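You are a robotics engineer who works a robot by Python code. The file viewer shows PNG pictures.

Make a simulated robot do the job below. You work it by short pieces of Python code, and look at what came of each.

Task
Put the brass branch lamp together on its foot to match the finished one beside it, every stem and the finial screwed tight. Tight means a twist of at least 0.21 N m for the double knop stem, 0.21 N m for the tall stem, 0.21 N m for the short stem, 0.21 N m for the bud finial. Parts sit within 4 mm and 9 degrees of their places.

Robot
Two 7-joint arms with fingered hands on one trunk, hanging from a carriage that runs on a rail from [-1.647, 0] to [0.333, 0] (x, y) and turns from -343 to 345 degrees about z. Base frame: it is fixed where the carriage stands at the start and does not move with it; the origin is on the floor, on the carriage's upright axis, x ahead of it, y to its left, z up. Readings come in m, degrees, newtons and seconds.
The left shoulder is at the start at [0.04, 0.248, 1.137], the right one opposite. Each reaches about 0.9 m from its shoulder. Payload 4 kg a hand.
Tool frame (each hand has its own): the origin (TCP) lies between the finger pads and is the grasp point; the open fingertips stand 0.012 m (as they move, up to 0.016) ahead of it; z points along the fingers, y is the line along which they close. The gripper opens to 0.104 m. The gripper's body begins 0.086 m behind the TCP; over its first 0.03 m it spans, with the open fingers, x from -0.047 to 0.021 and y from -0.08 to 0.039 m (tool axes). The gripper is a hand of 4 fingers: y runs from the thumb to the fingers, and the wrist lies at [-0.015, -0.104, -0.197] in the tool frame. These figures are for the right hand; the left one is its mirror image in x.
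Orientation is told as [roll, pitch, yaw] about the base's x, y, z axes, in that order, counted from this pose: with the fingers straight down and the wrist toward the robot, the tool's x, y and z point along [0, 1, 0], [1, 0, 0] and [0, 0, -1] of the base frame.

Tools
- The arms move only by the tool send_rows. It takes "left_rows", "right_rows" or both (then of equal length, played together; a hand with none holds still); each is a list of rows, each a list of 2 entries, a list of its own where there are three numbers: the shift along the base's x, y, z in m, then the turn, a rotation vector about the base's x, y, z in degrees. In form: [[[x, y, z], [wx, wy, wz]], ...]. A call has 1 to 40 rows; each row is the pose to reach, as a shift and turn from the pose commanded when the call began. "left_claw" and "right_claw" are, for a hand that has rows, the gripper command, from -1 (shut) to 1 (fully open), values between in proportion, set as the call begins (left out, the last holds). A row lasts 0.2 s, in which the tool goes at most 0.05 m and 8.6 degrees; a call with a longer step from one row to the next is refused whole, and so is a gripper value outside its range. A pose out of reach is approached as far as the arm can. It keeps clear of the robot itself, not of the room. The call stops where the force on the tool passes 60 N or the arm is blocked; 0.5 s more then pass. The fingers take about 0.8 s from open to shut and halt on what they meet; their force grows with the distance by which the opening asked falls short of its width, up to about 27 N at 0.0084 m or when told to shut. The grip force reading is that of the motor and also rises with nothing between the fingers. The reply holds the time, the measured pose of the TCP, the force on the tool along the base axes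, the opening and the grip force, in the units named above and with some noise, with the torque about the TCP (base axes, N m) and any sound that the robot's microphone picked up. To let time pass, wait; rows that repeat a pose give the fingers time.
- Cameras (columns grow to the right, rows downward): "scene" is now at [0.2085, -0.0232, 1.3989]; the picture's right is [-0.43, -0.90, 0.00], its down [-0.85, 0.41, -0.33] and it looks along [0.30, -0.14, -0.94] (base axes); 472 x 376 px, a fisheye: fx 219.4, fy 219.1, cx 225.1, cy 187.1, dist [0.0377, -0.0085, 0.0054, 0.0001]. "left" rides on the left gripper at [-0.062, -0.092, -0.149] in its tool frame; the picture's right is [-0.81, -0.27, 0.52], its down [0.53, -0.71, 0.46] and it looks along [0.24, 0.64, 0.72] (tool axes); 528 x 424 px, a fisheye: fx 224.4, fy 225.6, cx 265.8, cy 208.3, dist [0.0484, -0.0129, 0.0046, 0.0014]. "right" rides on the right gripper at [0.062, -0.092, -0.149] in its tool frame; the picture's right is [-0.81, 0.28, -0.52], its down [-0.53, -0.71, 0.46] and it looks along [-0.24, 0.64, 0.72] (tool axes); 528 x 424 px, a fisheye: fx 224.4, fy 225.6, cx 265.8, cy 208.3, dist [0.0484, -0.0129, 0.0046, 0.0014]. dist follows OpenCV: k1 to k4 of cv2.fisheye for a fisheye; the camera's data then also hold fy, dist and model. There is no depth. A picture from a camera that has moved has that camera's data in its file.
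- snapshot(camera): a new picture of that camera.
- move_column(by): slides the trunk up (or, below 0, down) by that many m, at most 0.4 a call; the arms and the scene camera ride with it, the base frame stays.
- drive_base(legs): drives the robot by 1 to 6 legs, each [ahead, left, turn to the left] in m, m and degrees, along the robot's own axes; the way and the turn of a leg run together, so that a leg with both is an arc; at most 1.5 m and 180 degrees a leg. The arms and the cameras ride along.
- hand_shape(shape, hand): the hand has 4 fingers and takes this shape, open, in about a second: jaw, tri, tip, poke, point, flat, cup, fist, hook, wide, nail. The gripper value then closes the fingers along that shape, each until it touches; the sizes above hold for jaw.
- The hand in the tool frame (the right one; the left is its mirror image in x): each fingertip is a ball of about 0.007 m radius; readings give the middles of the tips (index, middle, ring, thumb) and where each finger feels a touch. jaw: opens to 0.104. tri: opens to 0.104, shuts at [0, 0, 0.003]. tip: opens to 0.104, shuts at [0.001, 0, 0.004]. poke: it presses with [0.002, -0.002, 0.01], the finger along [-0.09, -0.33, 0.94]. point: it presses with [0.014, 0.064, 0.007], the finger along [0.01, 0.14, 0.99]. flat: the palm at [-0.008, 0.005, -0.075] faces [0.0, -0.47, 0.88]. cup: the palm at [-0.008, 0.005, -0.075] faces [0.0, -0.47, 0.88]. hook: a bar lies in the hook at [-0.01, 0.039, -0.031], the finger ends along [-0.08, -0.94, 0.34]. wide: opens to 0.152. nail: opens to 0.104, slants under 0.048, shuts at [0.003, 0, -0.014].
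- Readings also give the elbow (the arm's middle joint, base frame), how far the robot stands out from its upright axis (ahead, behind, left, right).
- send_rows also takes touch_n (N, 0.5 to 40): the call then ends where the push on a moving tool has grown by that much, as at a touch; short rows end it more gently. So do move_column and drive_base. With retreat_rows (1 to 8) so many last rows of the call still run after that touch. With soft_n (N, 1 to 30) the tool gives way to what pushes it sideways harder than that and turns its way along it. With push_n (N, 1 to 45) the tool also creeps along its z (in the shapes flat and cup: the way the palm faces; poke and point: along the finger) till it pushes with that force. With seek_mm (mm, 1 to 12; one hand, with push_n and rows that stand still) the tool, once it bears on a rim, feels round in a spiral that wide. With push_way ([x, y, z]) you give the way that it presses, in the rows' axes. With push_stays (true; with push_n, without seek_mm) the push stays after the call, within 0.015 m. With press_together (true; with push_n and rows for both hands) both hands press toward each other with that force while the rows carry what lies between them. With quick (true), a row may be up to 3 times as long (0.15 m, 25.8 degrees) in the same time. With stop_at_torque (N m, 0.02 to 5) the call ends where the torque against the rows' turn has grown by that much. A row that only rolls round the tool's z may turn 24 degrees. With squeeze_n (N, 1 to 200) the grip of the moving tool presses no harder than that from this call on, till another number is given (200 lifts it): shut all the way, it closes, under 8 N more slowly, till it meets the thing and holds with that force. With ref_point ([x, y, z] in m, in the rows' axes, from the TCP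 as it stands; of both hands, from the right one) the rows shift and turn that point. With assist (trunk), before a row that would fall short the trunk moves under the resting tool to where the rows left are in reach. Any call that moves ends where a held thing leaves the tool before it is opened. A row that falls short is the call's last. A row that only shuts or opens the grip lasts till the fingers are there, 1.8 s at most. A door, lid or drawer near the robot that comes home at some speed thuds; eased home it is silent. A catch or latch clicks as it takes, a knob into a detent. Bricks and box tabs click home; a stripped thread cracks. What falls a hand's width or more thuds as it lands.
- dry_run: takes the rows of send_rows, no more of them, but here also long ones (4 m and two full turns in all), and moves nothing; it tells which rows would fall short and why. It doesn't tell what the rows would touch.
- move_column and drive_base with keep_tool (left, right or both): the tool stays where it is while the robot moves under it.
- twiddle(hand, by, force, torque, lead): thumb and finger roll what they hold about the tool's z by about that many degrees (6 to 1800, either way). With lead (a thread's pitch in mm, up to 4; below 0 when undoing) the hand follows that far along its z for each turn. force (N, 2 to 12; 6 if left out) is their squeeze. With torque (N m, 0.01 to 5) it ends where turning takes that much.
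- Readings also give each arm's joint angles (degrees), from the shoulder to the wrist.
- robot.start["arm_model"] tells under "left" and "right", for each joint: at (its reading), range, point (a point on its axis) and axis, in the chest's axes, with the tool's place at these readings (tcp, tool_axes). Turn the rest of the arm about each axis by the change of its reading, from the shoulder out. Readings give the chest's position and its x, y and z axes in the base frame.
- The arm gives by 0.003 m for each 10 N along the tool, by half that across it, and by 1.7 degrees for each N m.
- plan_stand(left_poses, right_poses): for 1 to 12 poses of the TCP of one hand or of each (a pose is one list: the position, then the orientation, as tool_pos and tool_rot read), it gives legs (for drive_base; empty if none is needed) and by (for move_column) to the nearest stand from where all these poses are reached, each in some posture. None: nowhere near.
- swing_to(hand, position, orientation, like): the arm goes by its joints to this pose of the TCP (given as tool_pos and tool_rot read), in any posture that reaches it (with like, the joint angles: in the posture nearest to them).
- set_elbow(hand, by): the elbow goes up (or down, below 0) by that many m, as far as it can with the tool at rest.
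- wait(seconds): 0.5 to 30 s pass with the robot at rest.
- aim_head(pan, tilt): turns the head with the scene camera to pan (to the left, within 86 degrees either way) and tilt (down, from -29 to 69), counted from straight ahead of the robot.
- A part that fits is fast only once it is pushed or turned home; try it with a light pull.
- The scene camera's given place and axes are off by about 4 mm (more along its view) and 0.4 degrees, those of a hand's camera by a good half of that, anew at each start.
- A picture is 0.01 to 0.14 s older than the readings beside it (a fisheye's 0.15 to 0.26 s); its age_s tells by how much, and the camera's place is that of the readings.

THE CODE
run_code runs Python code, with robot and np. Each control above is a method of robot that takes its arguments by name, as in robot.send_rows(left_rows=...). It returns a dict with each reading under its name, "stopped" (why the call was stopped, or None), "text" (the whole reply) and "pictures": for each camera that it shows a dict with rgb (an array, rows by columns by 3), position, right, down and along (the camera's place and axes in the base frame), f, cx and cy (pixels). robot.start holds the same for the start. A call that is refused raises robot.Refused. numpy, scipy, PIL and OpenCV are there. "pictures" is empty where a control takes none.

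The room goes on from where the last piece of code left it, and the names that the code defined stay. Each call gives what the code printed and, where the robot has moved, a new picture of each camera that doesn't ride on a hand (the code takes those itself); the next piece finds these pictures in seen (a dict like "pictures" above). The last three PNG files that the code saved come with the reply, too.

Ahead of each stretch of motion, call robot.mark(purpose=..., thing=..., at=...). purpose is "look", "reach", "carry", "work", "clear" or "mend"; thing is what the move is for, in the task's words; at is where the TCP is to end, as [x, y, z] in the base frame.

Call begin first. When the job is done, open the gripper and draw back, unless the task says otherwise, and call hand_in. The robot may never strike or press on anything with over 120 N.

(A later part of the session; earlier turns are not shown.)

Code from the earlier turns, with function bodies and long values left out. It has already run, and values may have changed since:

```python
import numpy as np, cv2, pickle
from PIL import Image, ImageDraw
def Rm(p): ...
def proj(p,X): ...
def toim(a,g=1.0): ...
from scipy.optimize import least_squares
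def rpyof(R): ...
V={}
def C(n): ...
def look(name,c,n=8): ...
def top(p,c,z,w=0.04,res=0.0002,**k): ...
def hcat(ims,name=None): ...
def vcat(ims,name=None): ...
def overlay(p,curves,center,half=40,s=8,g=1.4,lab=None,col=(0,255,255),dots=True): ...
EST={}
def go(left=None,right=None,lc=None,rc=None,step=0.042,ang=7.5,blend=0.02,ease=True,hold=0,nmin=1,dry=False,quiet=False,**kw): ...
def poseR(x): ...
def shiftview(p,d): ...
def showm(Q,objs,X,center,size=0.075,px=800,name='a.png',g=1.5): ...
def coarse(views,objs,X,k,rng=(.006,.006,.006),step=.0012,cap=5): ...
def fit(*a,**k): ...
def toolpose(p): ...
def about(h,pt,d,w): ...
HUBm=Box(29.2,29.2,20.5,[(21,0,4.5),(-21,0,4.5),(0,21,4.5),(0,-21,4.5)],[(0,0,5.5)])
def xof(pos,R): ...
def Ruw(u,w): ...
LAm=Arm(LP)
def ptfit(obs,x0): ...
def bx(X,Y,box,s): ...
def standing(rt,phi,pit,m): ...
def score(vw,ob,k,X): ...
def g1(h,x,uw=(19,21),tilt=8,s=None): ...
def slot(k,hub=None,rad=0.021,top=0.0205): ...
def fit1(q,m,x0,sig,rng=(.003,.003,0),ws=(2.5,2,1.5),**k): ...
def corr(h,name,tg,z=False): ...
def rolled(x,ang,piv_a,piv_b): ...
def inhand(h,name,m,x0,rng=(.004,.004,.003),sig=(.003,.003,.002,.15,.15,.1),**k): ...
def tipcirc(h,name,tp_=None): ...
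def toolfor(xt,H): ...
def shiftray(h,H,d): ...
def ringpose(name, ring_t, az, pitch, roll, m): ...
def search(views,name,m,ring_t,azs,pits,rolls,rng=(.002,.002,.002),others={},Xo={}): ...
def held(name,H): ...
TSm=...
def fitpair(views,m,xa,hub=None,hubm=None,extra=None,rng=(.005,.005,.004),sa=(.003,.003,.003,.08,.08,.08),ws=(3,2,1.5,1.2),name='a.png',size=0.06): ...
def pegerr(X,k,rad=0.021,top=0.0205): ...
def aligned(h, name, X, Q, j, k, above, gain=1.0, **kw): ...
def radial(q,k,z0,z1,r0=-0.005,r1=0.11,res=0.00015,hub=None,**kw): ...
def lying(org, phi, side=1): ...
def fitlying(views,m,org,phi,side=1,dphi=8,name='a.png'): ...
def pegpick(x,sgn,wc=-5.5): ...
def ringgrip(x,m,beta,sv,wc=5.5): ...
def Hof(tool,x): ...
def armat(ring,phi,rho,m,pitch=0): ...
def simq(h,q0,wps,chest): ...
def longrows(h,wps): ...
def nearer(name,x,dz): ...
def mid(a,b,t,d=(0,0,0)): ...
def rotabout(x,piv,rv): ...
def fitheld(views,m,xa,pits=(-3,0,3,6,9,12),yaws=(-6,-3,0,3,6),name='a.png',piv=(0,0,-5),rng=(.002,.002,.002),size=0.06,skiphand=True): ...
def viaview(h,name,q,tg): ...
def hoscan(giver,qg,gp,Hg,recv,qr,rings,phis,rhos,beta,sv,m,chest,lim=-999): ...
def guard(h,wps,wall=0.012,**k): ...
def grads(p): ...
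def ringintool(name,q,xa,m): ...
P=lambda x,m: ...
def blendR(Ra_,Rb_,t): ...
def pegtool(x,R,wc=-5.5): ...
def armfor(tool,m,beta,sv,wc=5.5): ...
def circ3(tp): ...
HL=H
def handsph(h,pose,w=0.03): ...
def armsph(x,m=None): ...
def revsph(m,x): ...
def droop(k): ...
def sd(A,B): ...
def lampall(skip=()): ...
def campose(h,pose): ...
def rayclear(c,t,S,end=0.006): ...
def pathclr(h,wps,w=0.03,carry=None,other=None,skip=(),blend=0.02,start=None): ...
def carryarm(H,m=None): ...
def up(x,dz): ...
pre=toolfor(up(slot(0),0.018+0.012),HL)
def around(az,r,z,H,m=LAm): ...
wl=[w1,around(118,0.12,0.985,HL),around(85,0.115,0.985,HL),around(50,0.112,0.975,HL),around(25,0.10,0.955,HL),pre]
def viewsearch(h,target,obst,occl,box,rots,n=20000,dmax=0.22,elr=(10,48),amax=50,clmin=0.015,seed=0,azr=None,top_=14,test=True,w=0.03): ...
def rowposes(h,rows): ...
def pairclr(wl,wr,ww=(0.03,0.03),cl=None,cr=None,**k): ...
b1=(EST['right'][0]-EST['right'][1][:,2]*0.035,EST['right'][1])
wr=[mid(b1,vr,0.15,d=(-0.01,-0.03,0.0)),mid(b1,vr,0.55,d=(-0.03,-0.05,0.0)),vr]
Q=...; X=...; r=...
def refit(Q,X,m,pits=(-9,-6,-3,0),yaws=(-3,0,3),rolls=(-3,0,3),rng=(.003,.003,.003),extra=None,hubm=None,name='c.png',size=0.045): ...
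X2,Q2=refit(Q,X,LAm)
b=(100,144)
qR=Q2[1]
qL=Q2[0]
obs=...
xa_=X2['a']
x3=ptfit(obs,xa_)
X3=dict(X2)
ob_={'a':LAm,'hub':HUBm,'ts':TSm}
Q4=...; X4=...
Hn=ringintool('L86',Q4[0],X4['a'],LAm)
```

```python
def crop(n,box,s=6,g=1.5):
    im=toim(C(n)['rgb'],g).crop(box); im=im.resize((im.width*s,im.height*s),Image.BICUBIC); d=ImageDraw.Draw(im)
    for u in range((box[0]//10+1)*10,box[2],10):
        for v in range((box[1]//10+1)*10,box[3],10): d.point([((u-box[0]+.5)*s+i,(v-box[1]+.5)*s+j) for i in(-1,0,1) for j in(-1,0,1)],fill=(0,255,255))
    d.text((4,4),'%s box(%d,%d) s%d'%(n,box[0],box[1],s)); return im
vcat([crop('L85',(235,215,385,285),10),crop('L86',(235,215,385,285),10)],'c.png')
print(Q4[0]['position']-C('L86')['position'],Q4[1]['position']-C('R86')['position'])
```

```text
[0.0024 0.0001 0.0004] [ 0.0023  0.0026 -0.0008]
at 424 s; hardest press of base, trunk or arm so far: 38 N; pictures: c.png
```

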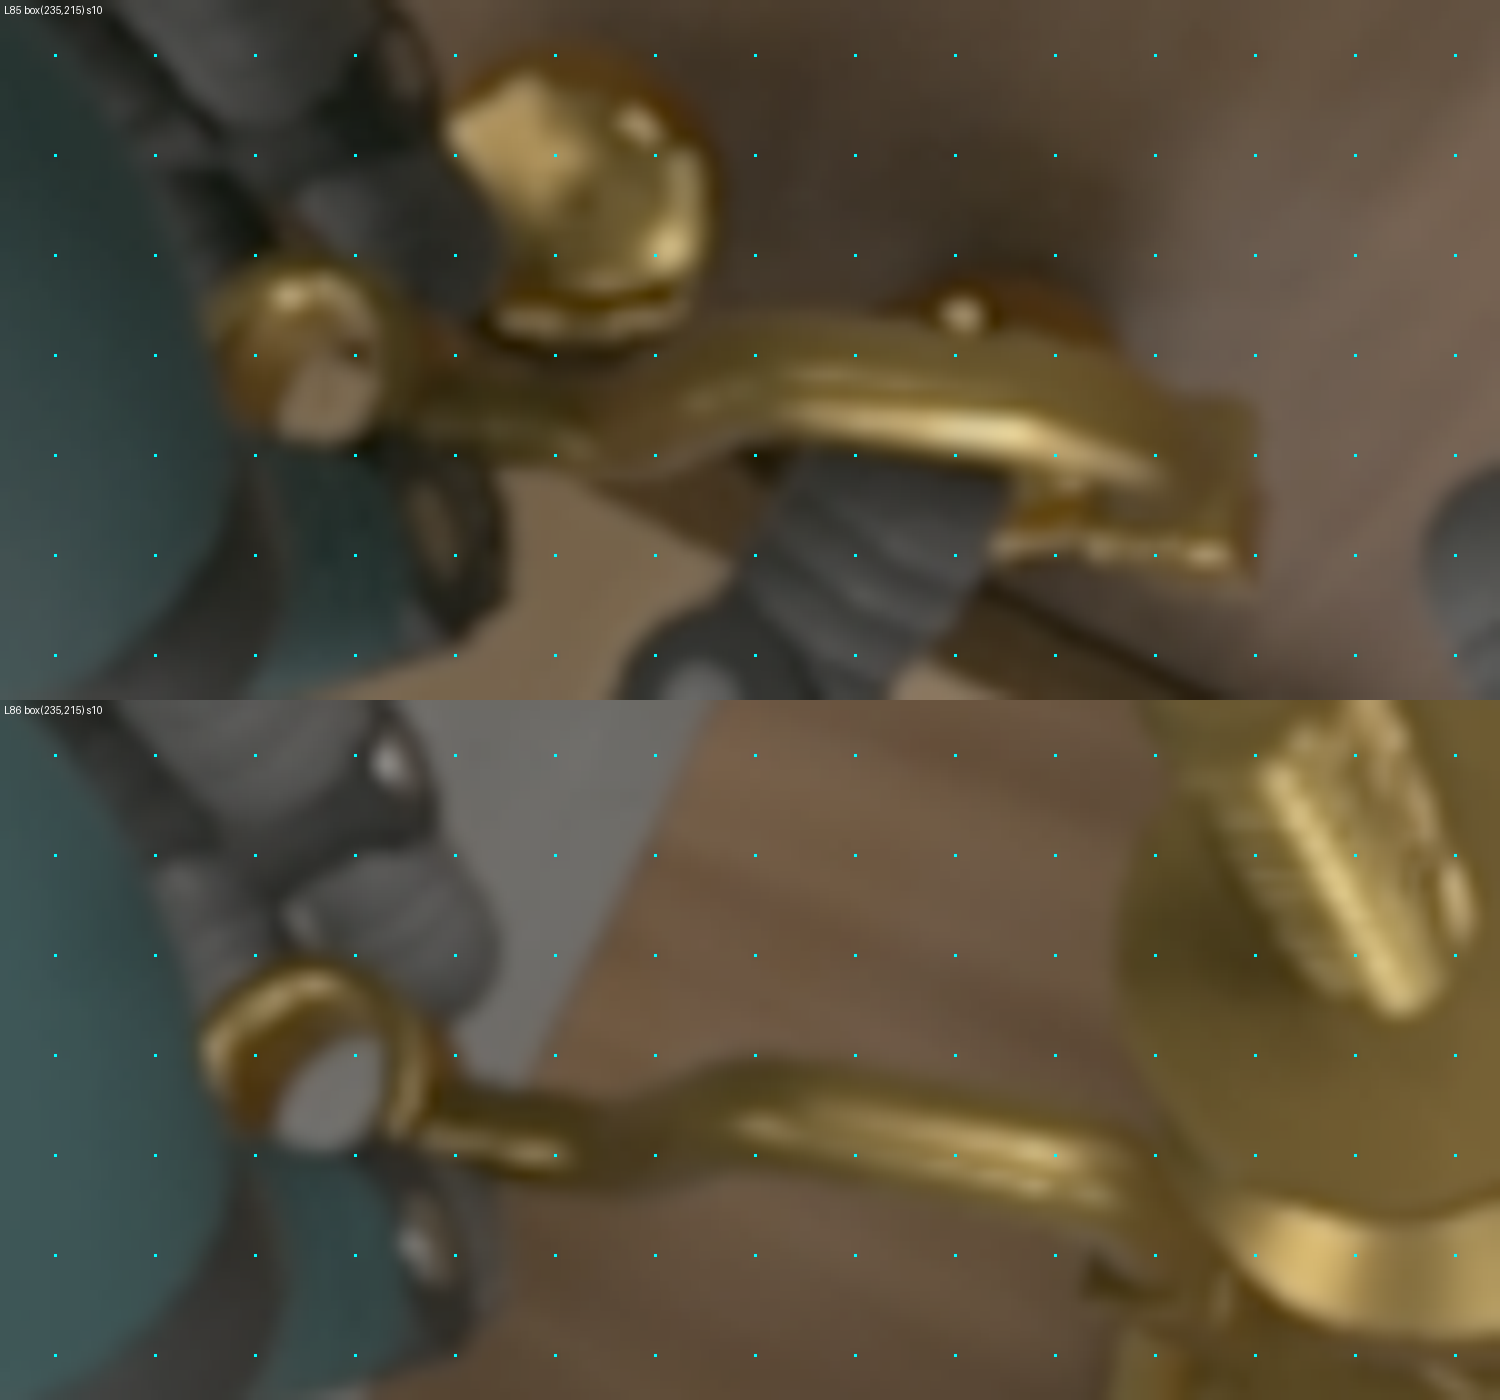

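```python
tg,xe=aligned('left','L86',X4,Q4,0,0,0.003)
print(tg[0]-EST['left'][0],rpyof(tg[1]))
r=go(left=[tg],step=0.006,ang=3,hold=2); print(circ3(r['left_fingertips']))
look('R87','right'); look('L87','left')
def sameshift(name,oldname,q):
    # carry a view's fitted correction over to a new picture of the same camera
    p=C(name); o=C(oldname); n=dict(p); Rc=Rm(q).T@Rm(o)
    n['position']=p['position']+q['position']-o['position']
    for k in('right','down','along'): n[k]=Rc@p[k]
    return n
def refit2(Q,X,m,hubm=None,extra=None,rng=(.002,.002,.002),pits=(-2,0,2),rolls=(-2,0,2),yaws=(0,),size=.045,name='c.png'):
    ob_={'a':m,'hub':hubm or HUBm}; ob_.update(extra or {'ts':TSm}); o=[]
    for p_ in pits:
      for y_ in yaws:
        for r_ in rolls:
            X1=dict(X); X1['a']=rotabout(X['a'],(m.par['uc']*.6,0,6),[r_,p_,y_]); X1=coarse(Q,ob_,X1,'a',rng=rng,step=.0007); o.append((score(Q,ob_,'a',X1),r_,p_,y_,X1))
    o.sort(key=lambda t:-t[0]); print([(round(t[0]),)+t[1:4] for t in o[:5]])
    SG={k:[.001,.001,.001] for k in ob_}; SG['a']=[.001,.001,.001,.03,.03,.03]; SG['hub']=[.0005,.0005,.0005,.004,.004,.02]
    X2,Q2=fit(Q,ob_,o[0][4],SG,ws=(1.6,1.2,1.0),vs=(.0007,.1),use={(j,k) for j in range(len(Q)) for k in('a','hub')})
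    xa_=X2['a']; showm(Q2,ob_,X2,xa_[:3]+poseR(xa_)@[0.015,0,-0.005],size=size,px=900,name=name); return X2,Q2
X5,Q5=refit2([sameshift('L87','L86',Q4[0]),sameshift('R87','R86',Q4[1])],{**X4,'a':xe},LAm); pegerr(X5,0)
```

```text
tip off (u,v,w) mm [6.  4.  4.8] rot [ 4.2 -2.4 -1.9]
[-0.0045 -0.0008 -0.0043] [ -1.2383  -0.8801 -34.3948]
t 425.0 stopped: None chest [-0.2078, 0.0003, 1.4633]
  left [0.4532, 0.0649, 0.9382] [-1.1, -0.7, -34.6] F [-1.4, 0.4, -0.4] T [-0.01, 0.01, -0.01] w 0.011 g 10.2 tri q [50.3, 14.6, -70.2, 48.3, 58.4, -33.1, -2.7] elb [0.09, 0.2977, 1.2694]
  > left_mean force: [0.19, 0.11, -0.75]
  > left_touch: [[-0.0062, 0.0045, 0.0042], [0.0056, 0.0075, 0.0033], -, [0.0001, -0.0122, 0.0025]]
  > left joints allow a turn about the tool's z of: [0.0, -80.0]
(array([ 1.7, -1.7]), np.float64(14.8))
[(823, -2, 0, 0), (802, -2, 2, 0), (782, -2, -2, 0), (775, 0, 0, 0), (767, 0, 2, 0)]
  a [0.3902 0.0449 0.9269] tilt [-2.8 -1.5 18. ] sd [0.4 0.4 0.4] [0.4 0.3 0.2]
  hub [0.3726 0.0398 0.8846] tilt [-0.1  0.2 18. ] sd [0.3 0.3 0.4] [0.2 0.2 0.2]
  ts [0.3728 0.0396 0.9047] tilt [0. 0. 0.] sd [1. 1. 1.] [0. 0. 0.]
  pts [(0, 'a', 78, 0.3), (0, 'hub', 118, 0.35), (1, 'a', 128, 0.28), (1, 'hub', 205, 0.32)]
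tip off (u,v,w) mm [-2.5 -1.5  3.8] rot [-3.1 -0.6 -0. ]
at 425 s; hardest press of base, trunk or arm so far: 38 N; pictures: scene, c.png
```

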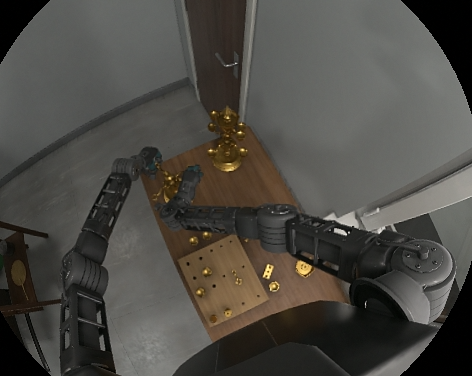

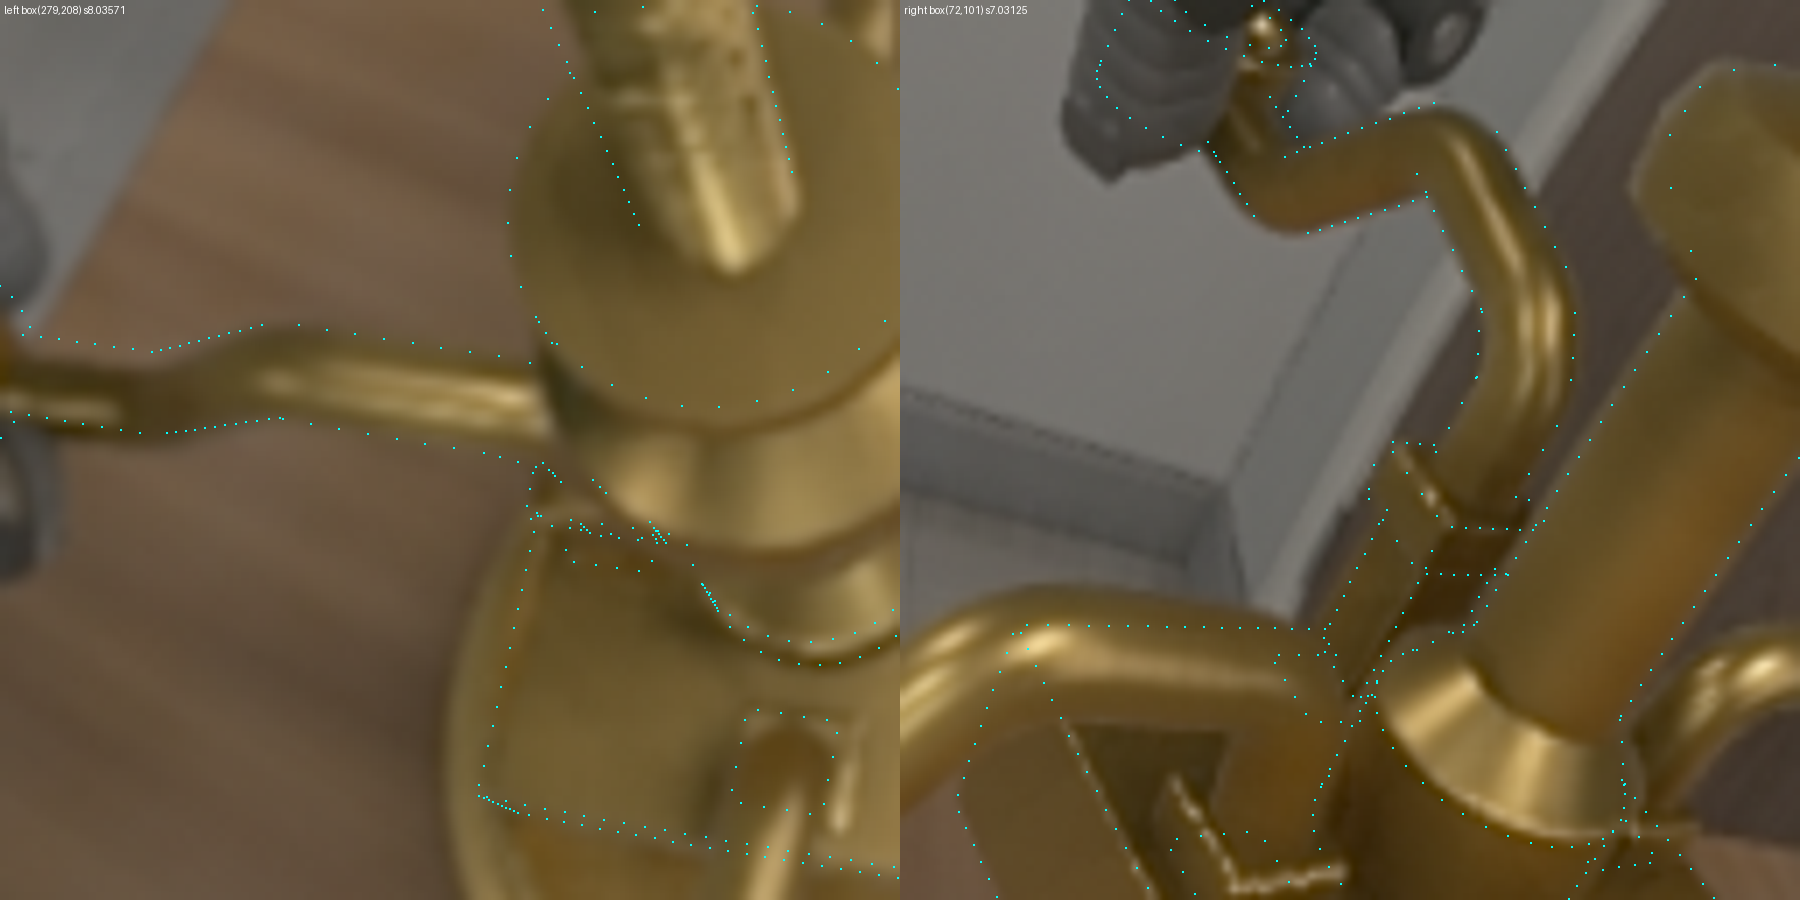

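```python
qR=sameshift('R87','R86',Q4[1]); qL=sameshift('L87','L86',Q4[0])
Xe={**X4,'a':xe}
showm([qL,qR],ob_,Xe,xe[:3]+poseR(xe)@[0.015,0,-0.005],size=.045,px=900,name='c.png')
hcat([crop('R86',(105,145,175,215),12,1.9),crop('R87',(105,145,175,215),12,1.9)],'b.png')
print(toolpose(V['L87'])[0]-toolpose(V['L86'])[0],rpyof(toolpose(V['L87'])[1]),rpyof(toolpose(V['L86'])[1]))
```

```text
[-0.0065  0.0005 -0.005 ] [ -1.1212  -0.5559 -34.4484] [  3.4167   0.9017 -36.2634]
at 425 s; hardest press of base, trunk or arm so far: 38 N; pictures: c.png, b.png
```

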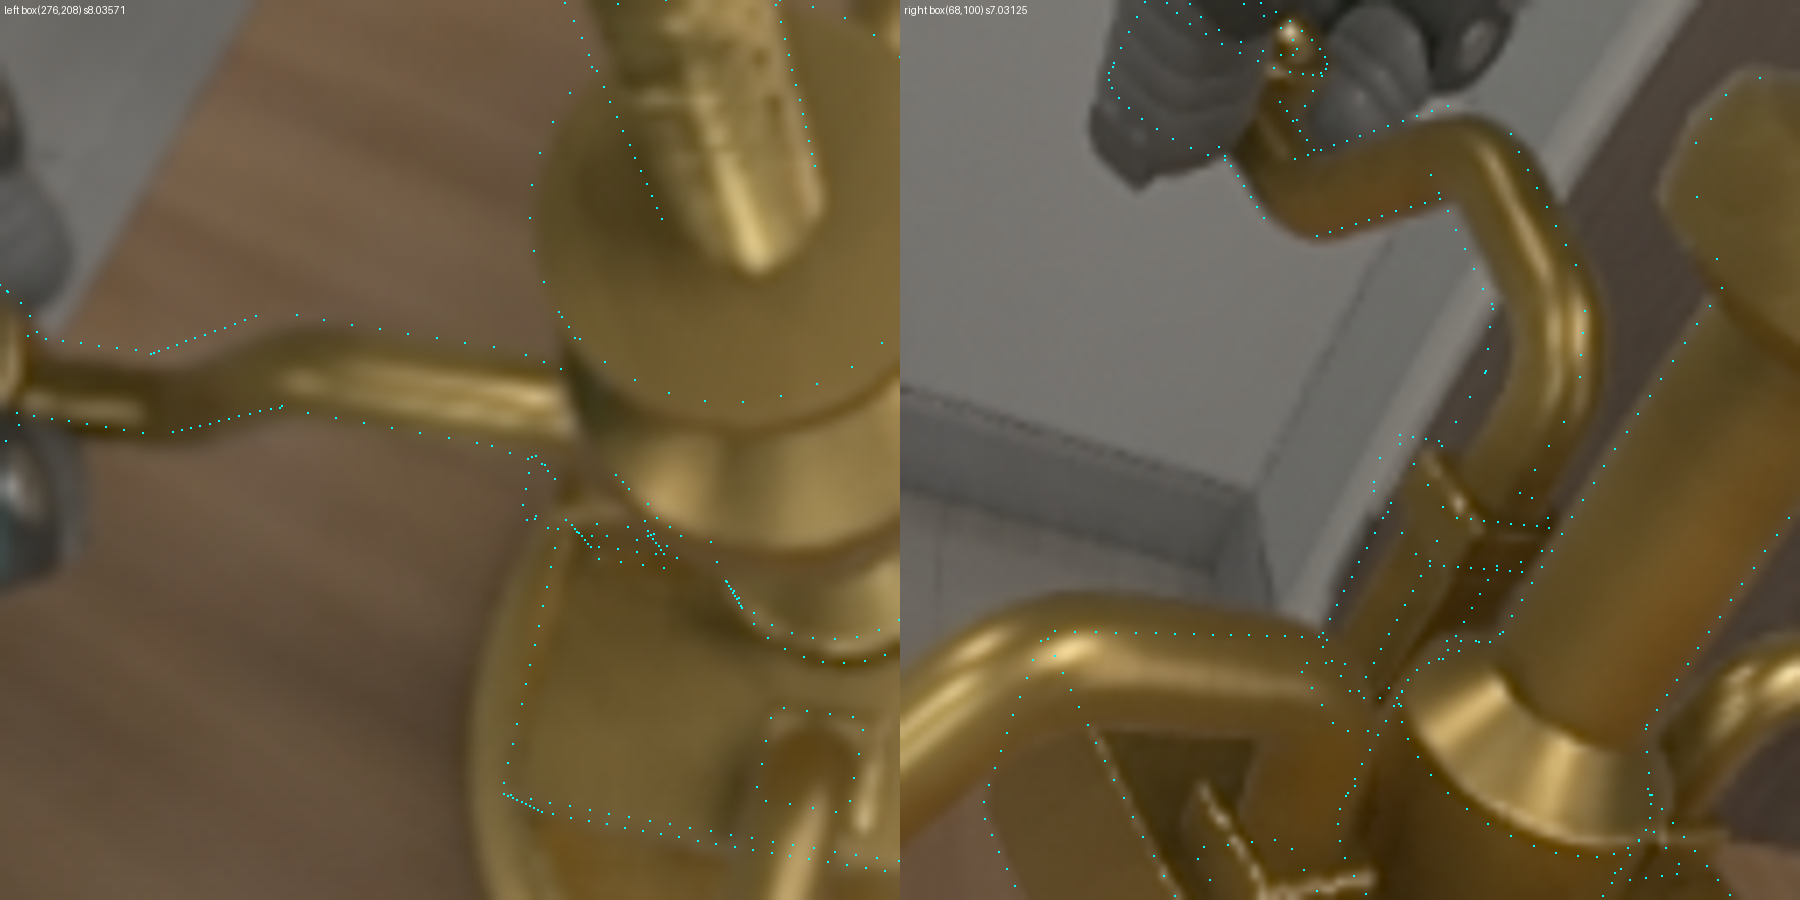

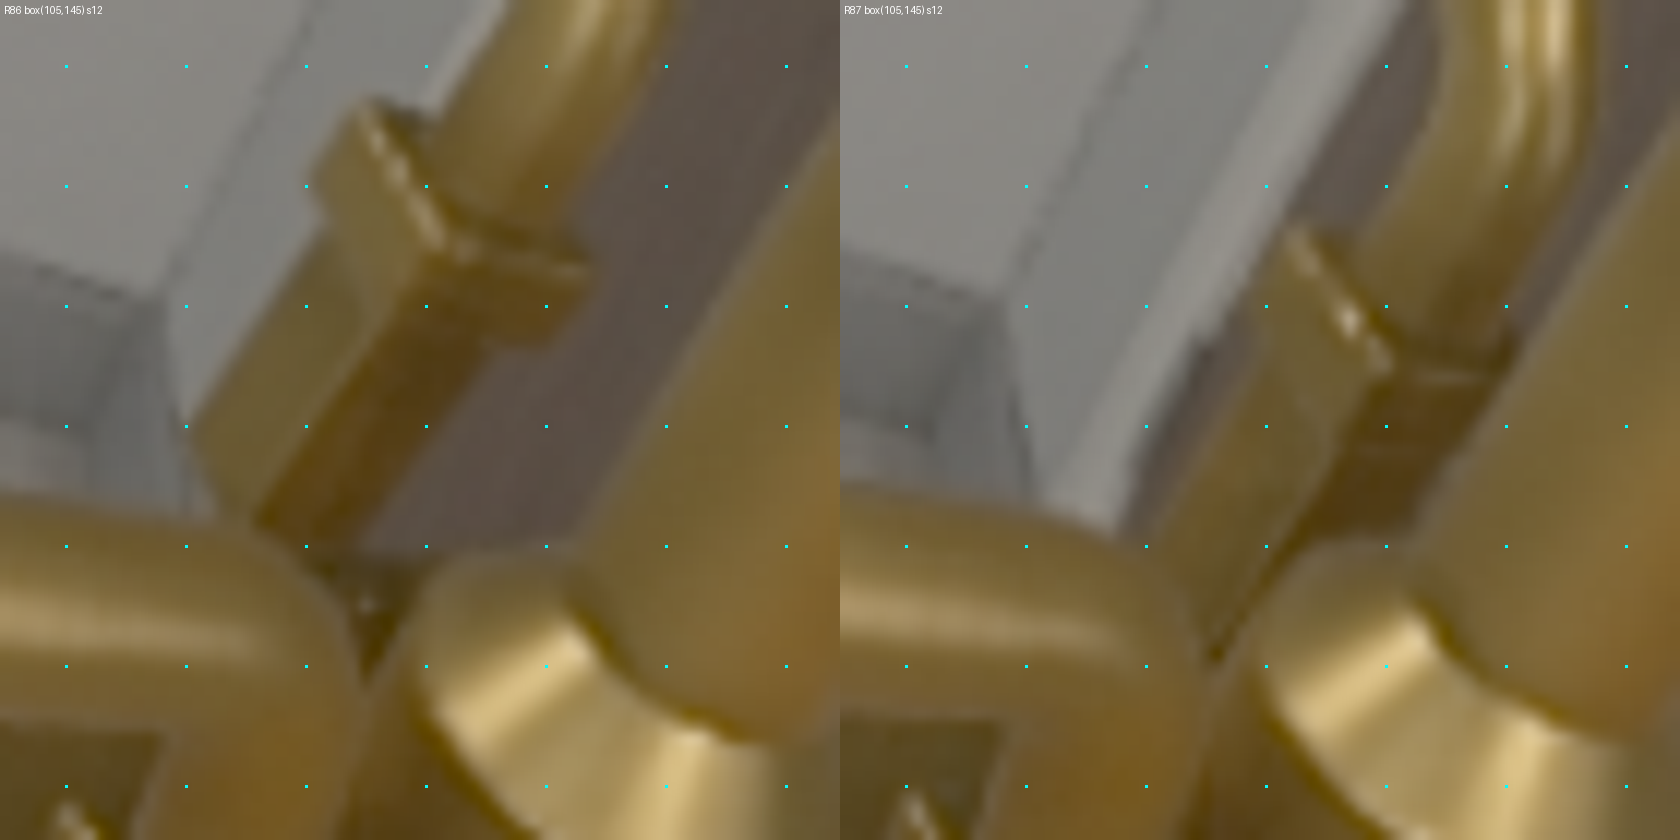

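```python
def lineres(q,x,a,b_,uvs):
    A=proj(q,poseR(x)@np.array(a)/1e3+x[:3]); B=proj(q,poseR(x)@np.array(b_)/1e3+x[:3]); n=np.array([-(B-A)[1],(B-A)[0]]); n/=np.linalg.norm(n); return [(np.array(uv)-A)@n for uv in uvs]
b=(105,145)
def calib(x,q,pts,lines):
    return np.concatenate([proj(q,poseR(x)@np.array(m_)/1e3+x[:3])-bx(*uv,b,12) for m_,uv in pts]+[lineres(q,x,a,b_,[bx(*uv,b,12) for uv in uvs]) for a,b_,uvs in lines])
M=[(5.6,6,3.8),(-5.6,6,3.8),(5.6,6,-1.2)]; E=((-3.85,3.85,0),(-3.85,3.85,-17)); E2=((3.85,3.85,0),(3.85,3.85,-17))
r0=calib(X4['a'],Q4[1],list(zip(M,[(365,100),(450,252),(310,182)])),[(*E,[(375,335),(252,520)]),(*E2,[(325,235),(192,435)])]); print(np.round(r0,1))
Q5L=Q5[0]
def f(x):
    r1=calib(x,qR,list(zip(M,[(453,230),(552,372),(410,305)])),[(*E,[(495,450),(372,655)]),(*E2,[(425,355),(305,550)])])-r0
    r2=np.concatenate([proj(Q5L,poseR(x)@np.array(m_)/1e3+x[:3])-proj(Q5L,poseR(X5['a'])@np.array(m_)/1e3+X5['a'][:3]) for m_ in((60,0,5.8),(43,0,5.8),(24,0,23.5),(10,0,21))])
    return np.r_[r1,r2,(x[3:]-xe[3:])/np.radians(3)]
s=least_squares(f,xe); print(np.round(s.fun,1)); X6={**X4,'a':s.x}; pegerr(X6,0)
showm([Q5L,qR],ob_,X6,xe[:3]+poseR(xe)@[0.015,0,-0.005],size=.045,px=900,name='c.png')
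print(Q5L['position']-C('L87')['position'])
```

```text
[-1.6 -0.4 -1.7 -1.1 -1.2 -0.7  0.   0.2 -0.3  0.1]
[-0.2 -0.8  0.   0.3 -0.6  0.  -0.4  0.2 -0.1  0.8 -0.1  0.1 -0.   0.3  0.2 -0.5  0.3 -0.3 -0.3 -0.3 -0.1]
tip off (u,v,w) mm [-2.8 -0.3  4.4] rot [-1.2 -0.5 -0.3]
[0.0025 0.     0.0008]
at 425 s; hardest press of base, trunk or arm so far: 38 N; pictures: c.png
```

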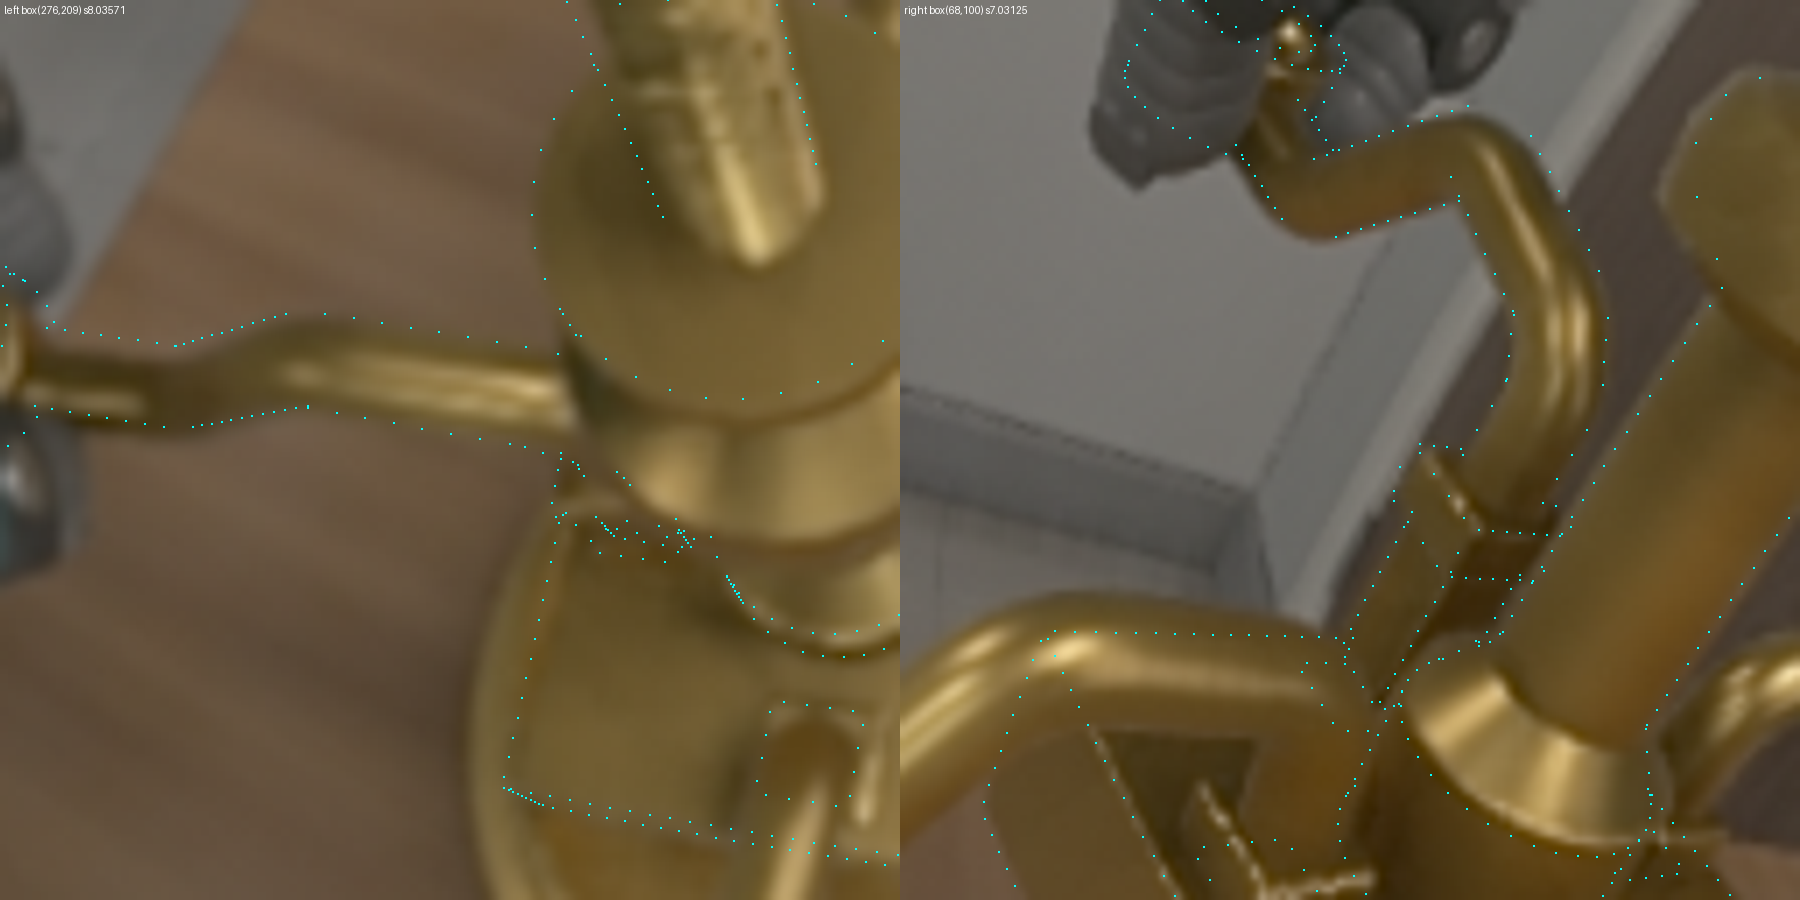

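```python
ims=[]
for q in (Q4[0],Q5L):
    ims.append(vcat([top(q,[0.3728,0.0396],0.9925,w=0.02,res=0.00006,grid=0.005,g=1.7),top(q,[0.3728,0.0396],0.9047,w=0.045,res=0.000135,grid=0.005,g=1.9)]))
hcat(ims,'c.png')
```

```text
at 425 s; hardest press of base, trunk or arm so far: 38 N; pictures: c.png
```

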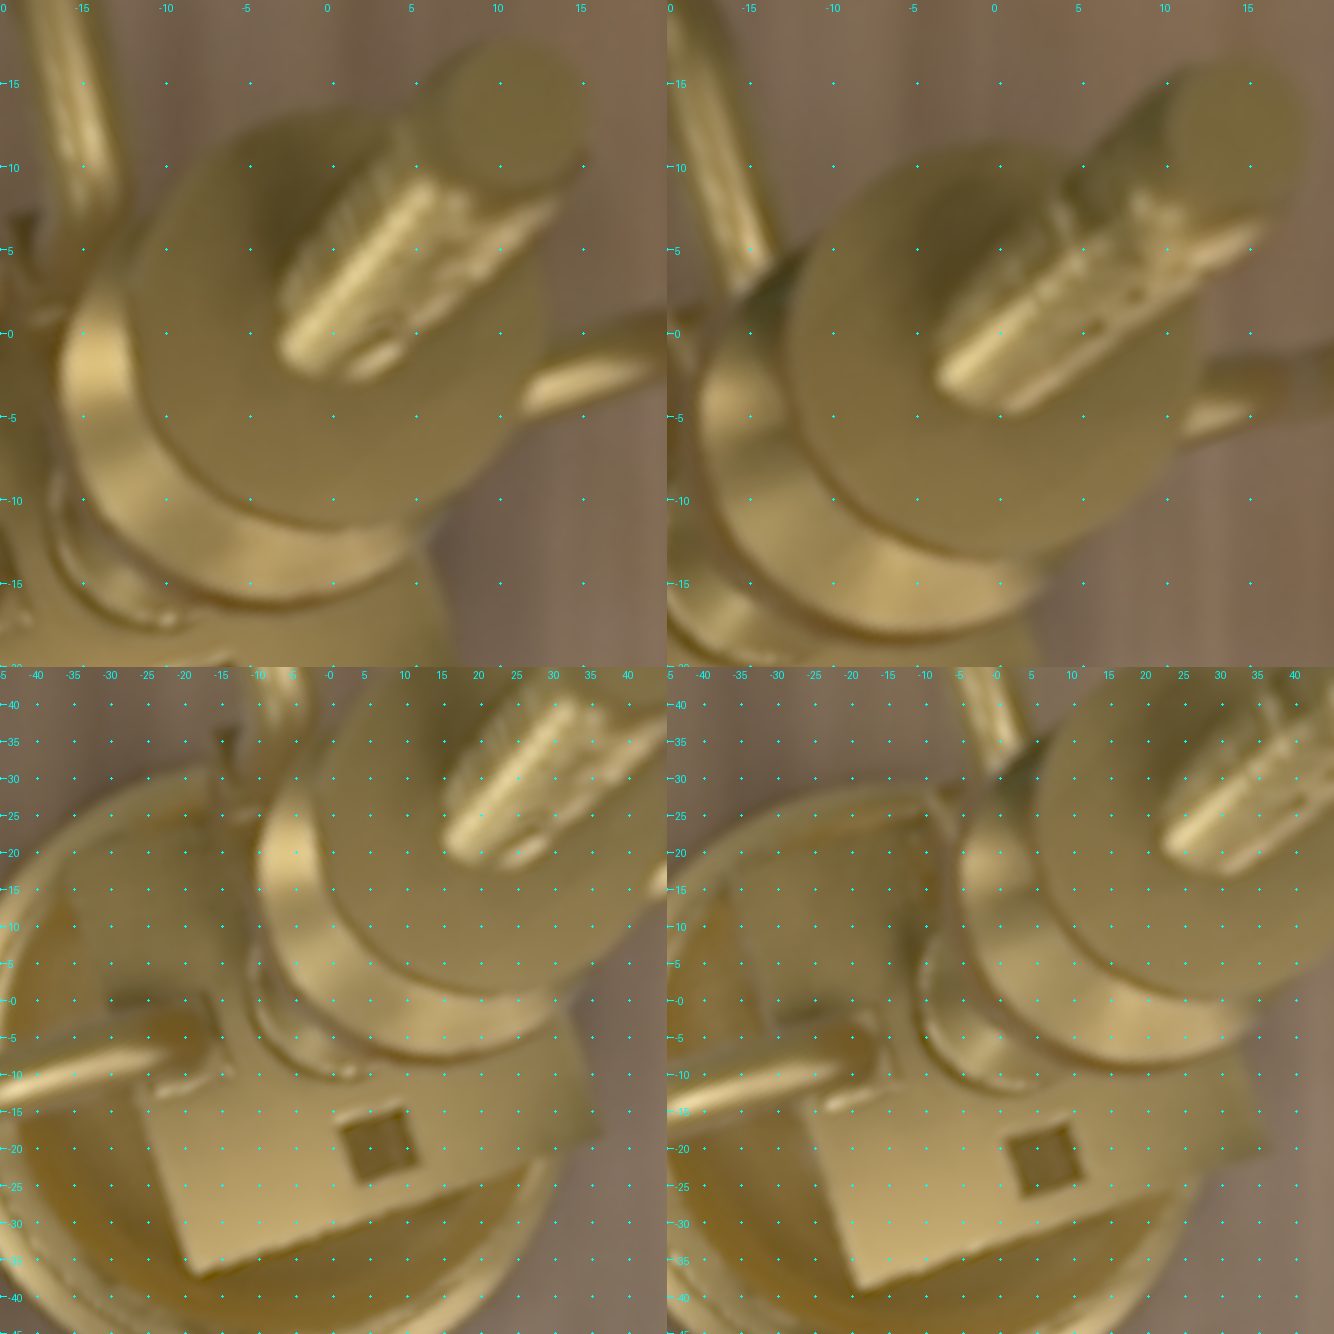

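```python
Q5L0=Q5L; xL=X5['a'].copy(); 
Q5L=shiftview(Q5L0,np.r_[0.002,0.0,0,0,0,0]); xL[0]+=0.002
def f(x):
    r1=calib(x,qR,list(zip(M,[(453,230),(552,372),(410,305)])),[(*E,[(495,450),(372,655)]),(*E2,[(425,355),(305,550)])])-r0
    r2=np.concatenate([proj(Q5L,poseR(x)@np.array(m_)/1e3+x[:3])-proj(Q5L,poseR(xL)@np.array(m_)/1e3+xL[:3]) for m_ in((60,0,5.8),(43,0,5.8),(24,0,23.5),(10,0,21))])
    return np.r_[r1,r2,(x[3:]-xe[3:])/np.radians(3)]
s=least_squares(f,xe); print(np.round(s.fun,1)); X6={**X4,'a':s.x}; pegerr(X6,0)
print(qR['position']-Q4[1]['position'])
qR=Q4[1].copy(); 
for k in list(qR):
    if k not in('position','right','down','along','f','fy','cx','cy','dist','cam','model'): qR.pop(k)
qR['rgb']=C('R87')['rgb']
s=least_squares(f,xe); print(np.round(s.fun,1)); X6={**X4,'a':s.x}; pegerr(X6,0)
showm([Q5L,qR],ob_,X6,xe[:3]+poseR(xe)@[0.015,0,-0.005],size=.045,px=900,name='c.png')
```

```text
[-0.5 -0.8 -0.2  0.1 -0.6 -0.2 -0.6  0.3 -0.2  0.9  0.   0.4  0.1  0.1  0.5 -0.4  0.5 -0.7 -0.8 -0.6  0.3]
tip off (u,v,w) mm [-0.3 -2.8  3.1] rot [-2.8 -0.9  0.9]
[-0.0001 -0.0002 -0.    ]
[-0.4 -0.8 -0.1  0.2 -0.6 -0.1 -0.6  0.3 -0.2  0.9  0.   0.3  0.1  0.1  0.4 -0.4  0.4 -0.6 -0.7 -0.5  0.2]
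tip off (u,v,w) mm [-0.3 -2.5  3.1] rot [-2.4 -0.9  0.7]
at 425 s; hardest press of base, trunk or arm so far: 38 N; pictures: c.png
```

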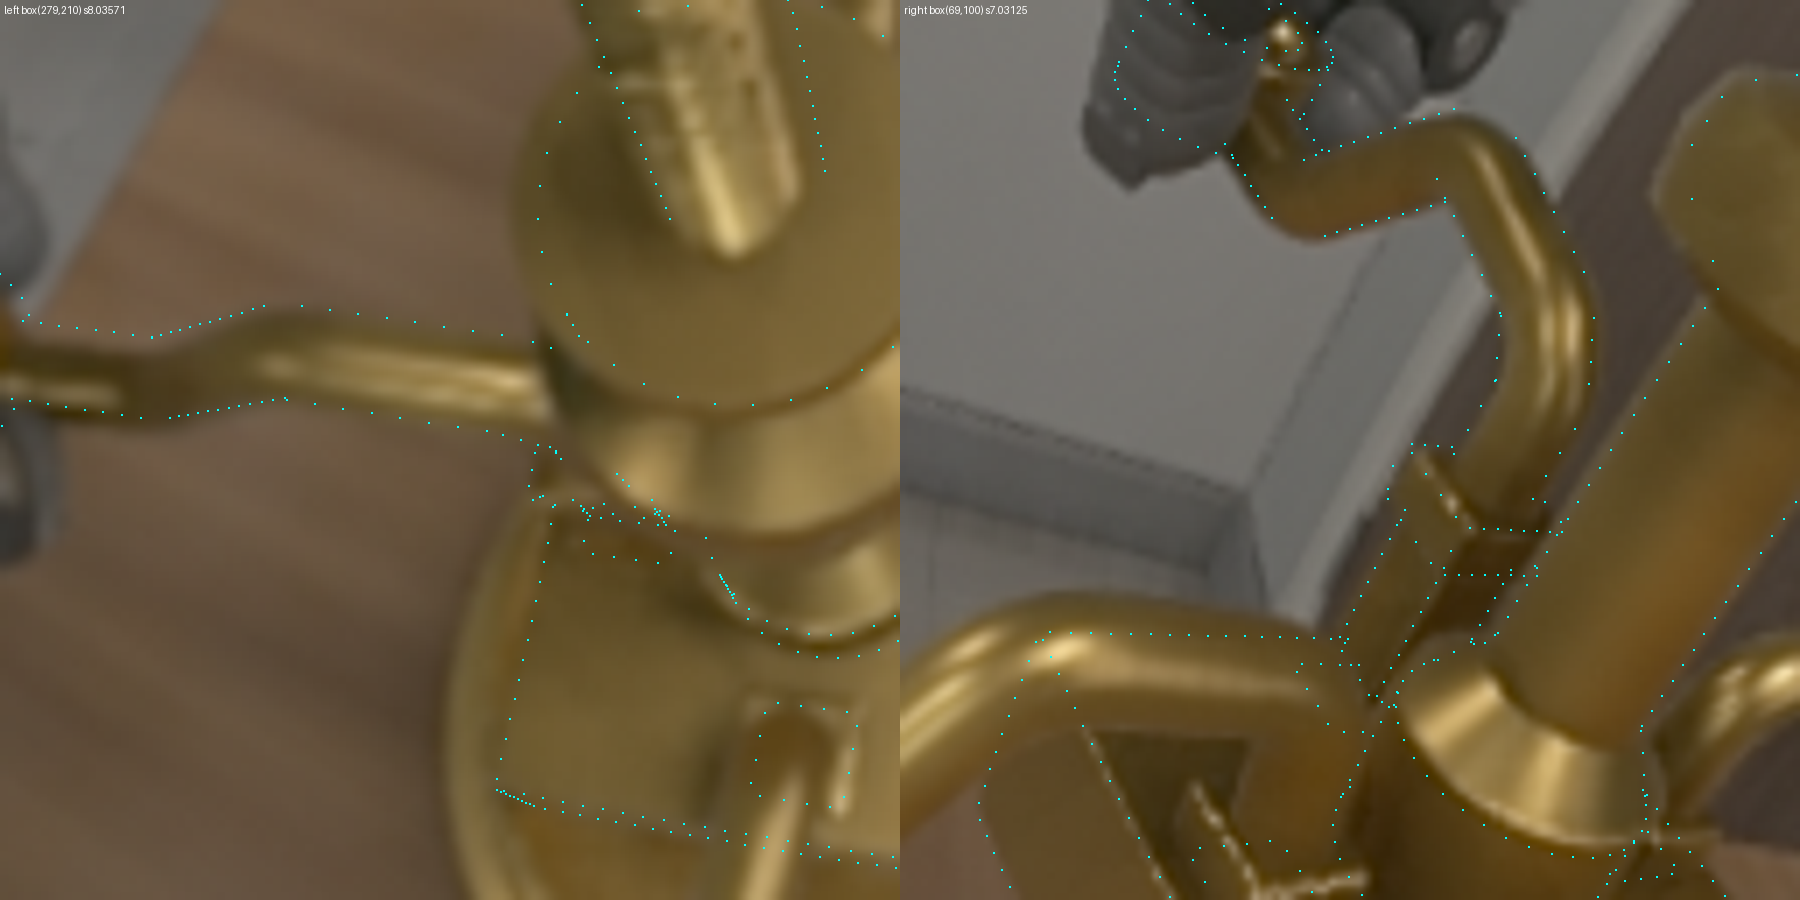

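```python
def trim(h,tip,k_R,duv,rot=(0,0,0),dz=0):
    w=k_R@np.array(rot,float); d=k_R@np.array([duv[0],duv[1],0])/1e3
    a=about(h,tip,d,w); return [a,(a[0]+[0,0,dz],a[1])]
tip,s0,Rs,Ra=pegerr(X6,0)
tipE=tip-(Q5L['position']-C('L87')['position'])
wps=trim('left',tipE,Rs,(0.8,2.0),(1.5,0.5,0),-0.0055)
r=go(left=wps[:1],step=0.004,ang=3,hold=1,quiet=True)
r=go(left=wps[1:],step=0.003,hold=2); print(circ3(r['left_fingertips']))
look('R88','right'); look('L88','left')
hcat([crop('R87',(105,145,175,215),12,1.9),crop('R88',(105,145,175,215),12,1.9)],'b.png')
hcat([crop('L87',(320,240,390,310),12,1.9),crop('L88',(320,240,390,310),12,1.9)],'c.png')
```

```text
tip off (u,v,w) mm [-0.3 -2.5  3.1] rot [-2.4 -0.9  0.7]
t 427.0 stopped: None chest [-0.2079, 0.0003, 1.4633]
  left [0.4526, 0.068, 0.9334] [-0.9, 0.6, -34.5] F [-0.6, -0.7, -0.8] T [0.01, 0.0, 0.03] w 0.0109 g 10.8 tri q [50.7, 13.0, -70.2, 45.3, 59.3, -33.6, -4.3] elb [0.0911, 0.2899, 1.2673]
  > left_mean force: [-1.09, -0.77, -0.2]
  > left_touch: [[-0.0063, 0.0043, 0.0048], [0.0066, 0.0075, 0.0042], -, [0.0004, -0.0111, 0.0032]]
  > left joints allow a turn about the tool's z of: [0.0, -80.0]
(array([ 3.1, -0.9]), np.float64(15.0))
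at 427 s; hardest press of base, trunk or arm so far: 38 N; pictures: scene, b.png, c.png
```

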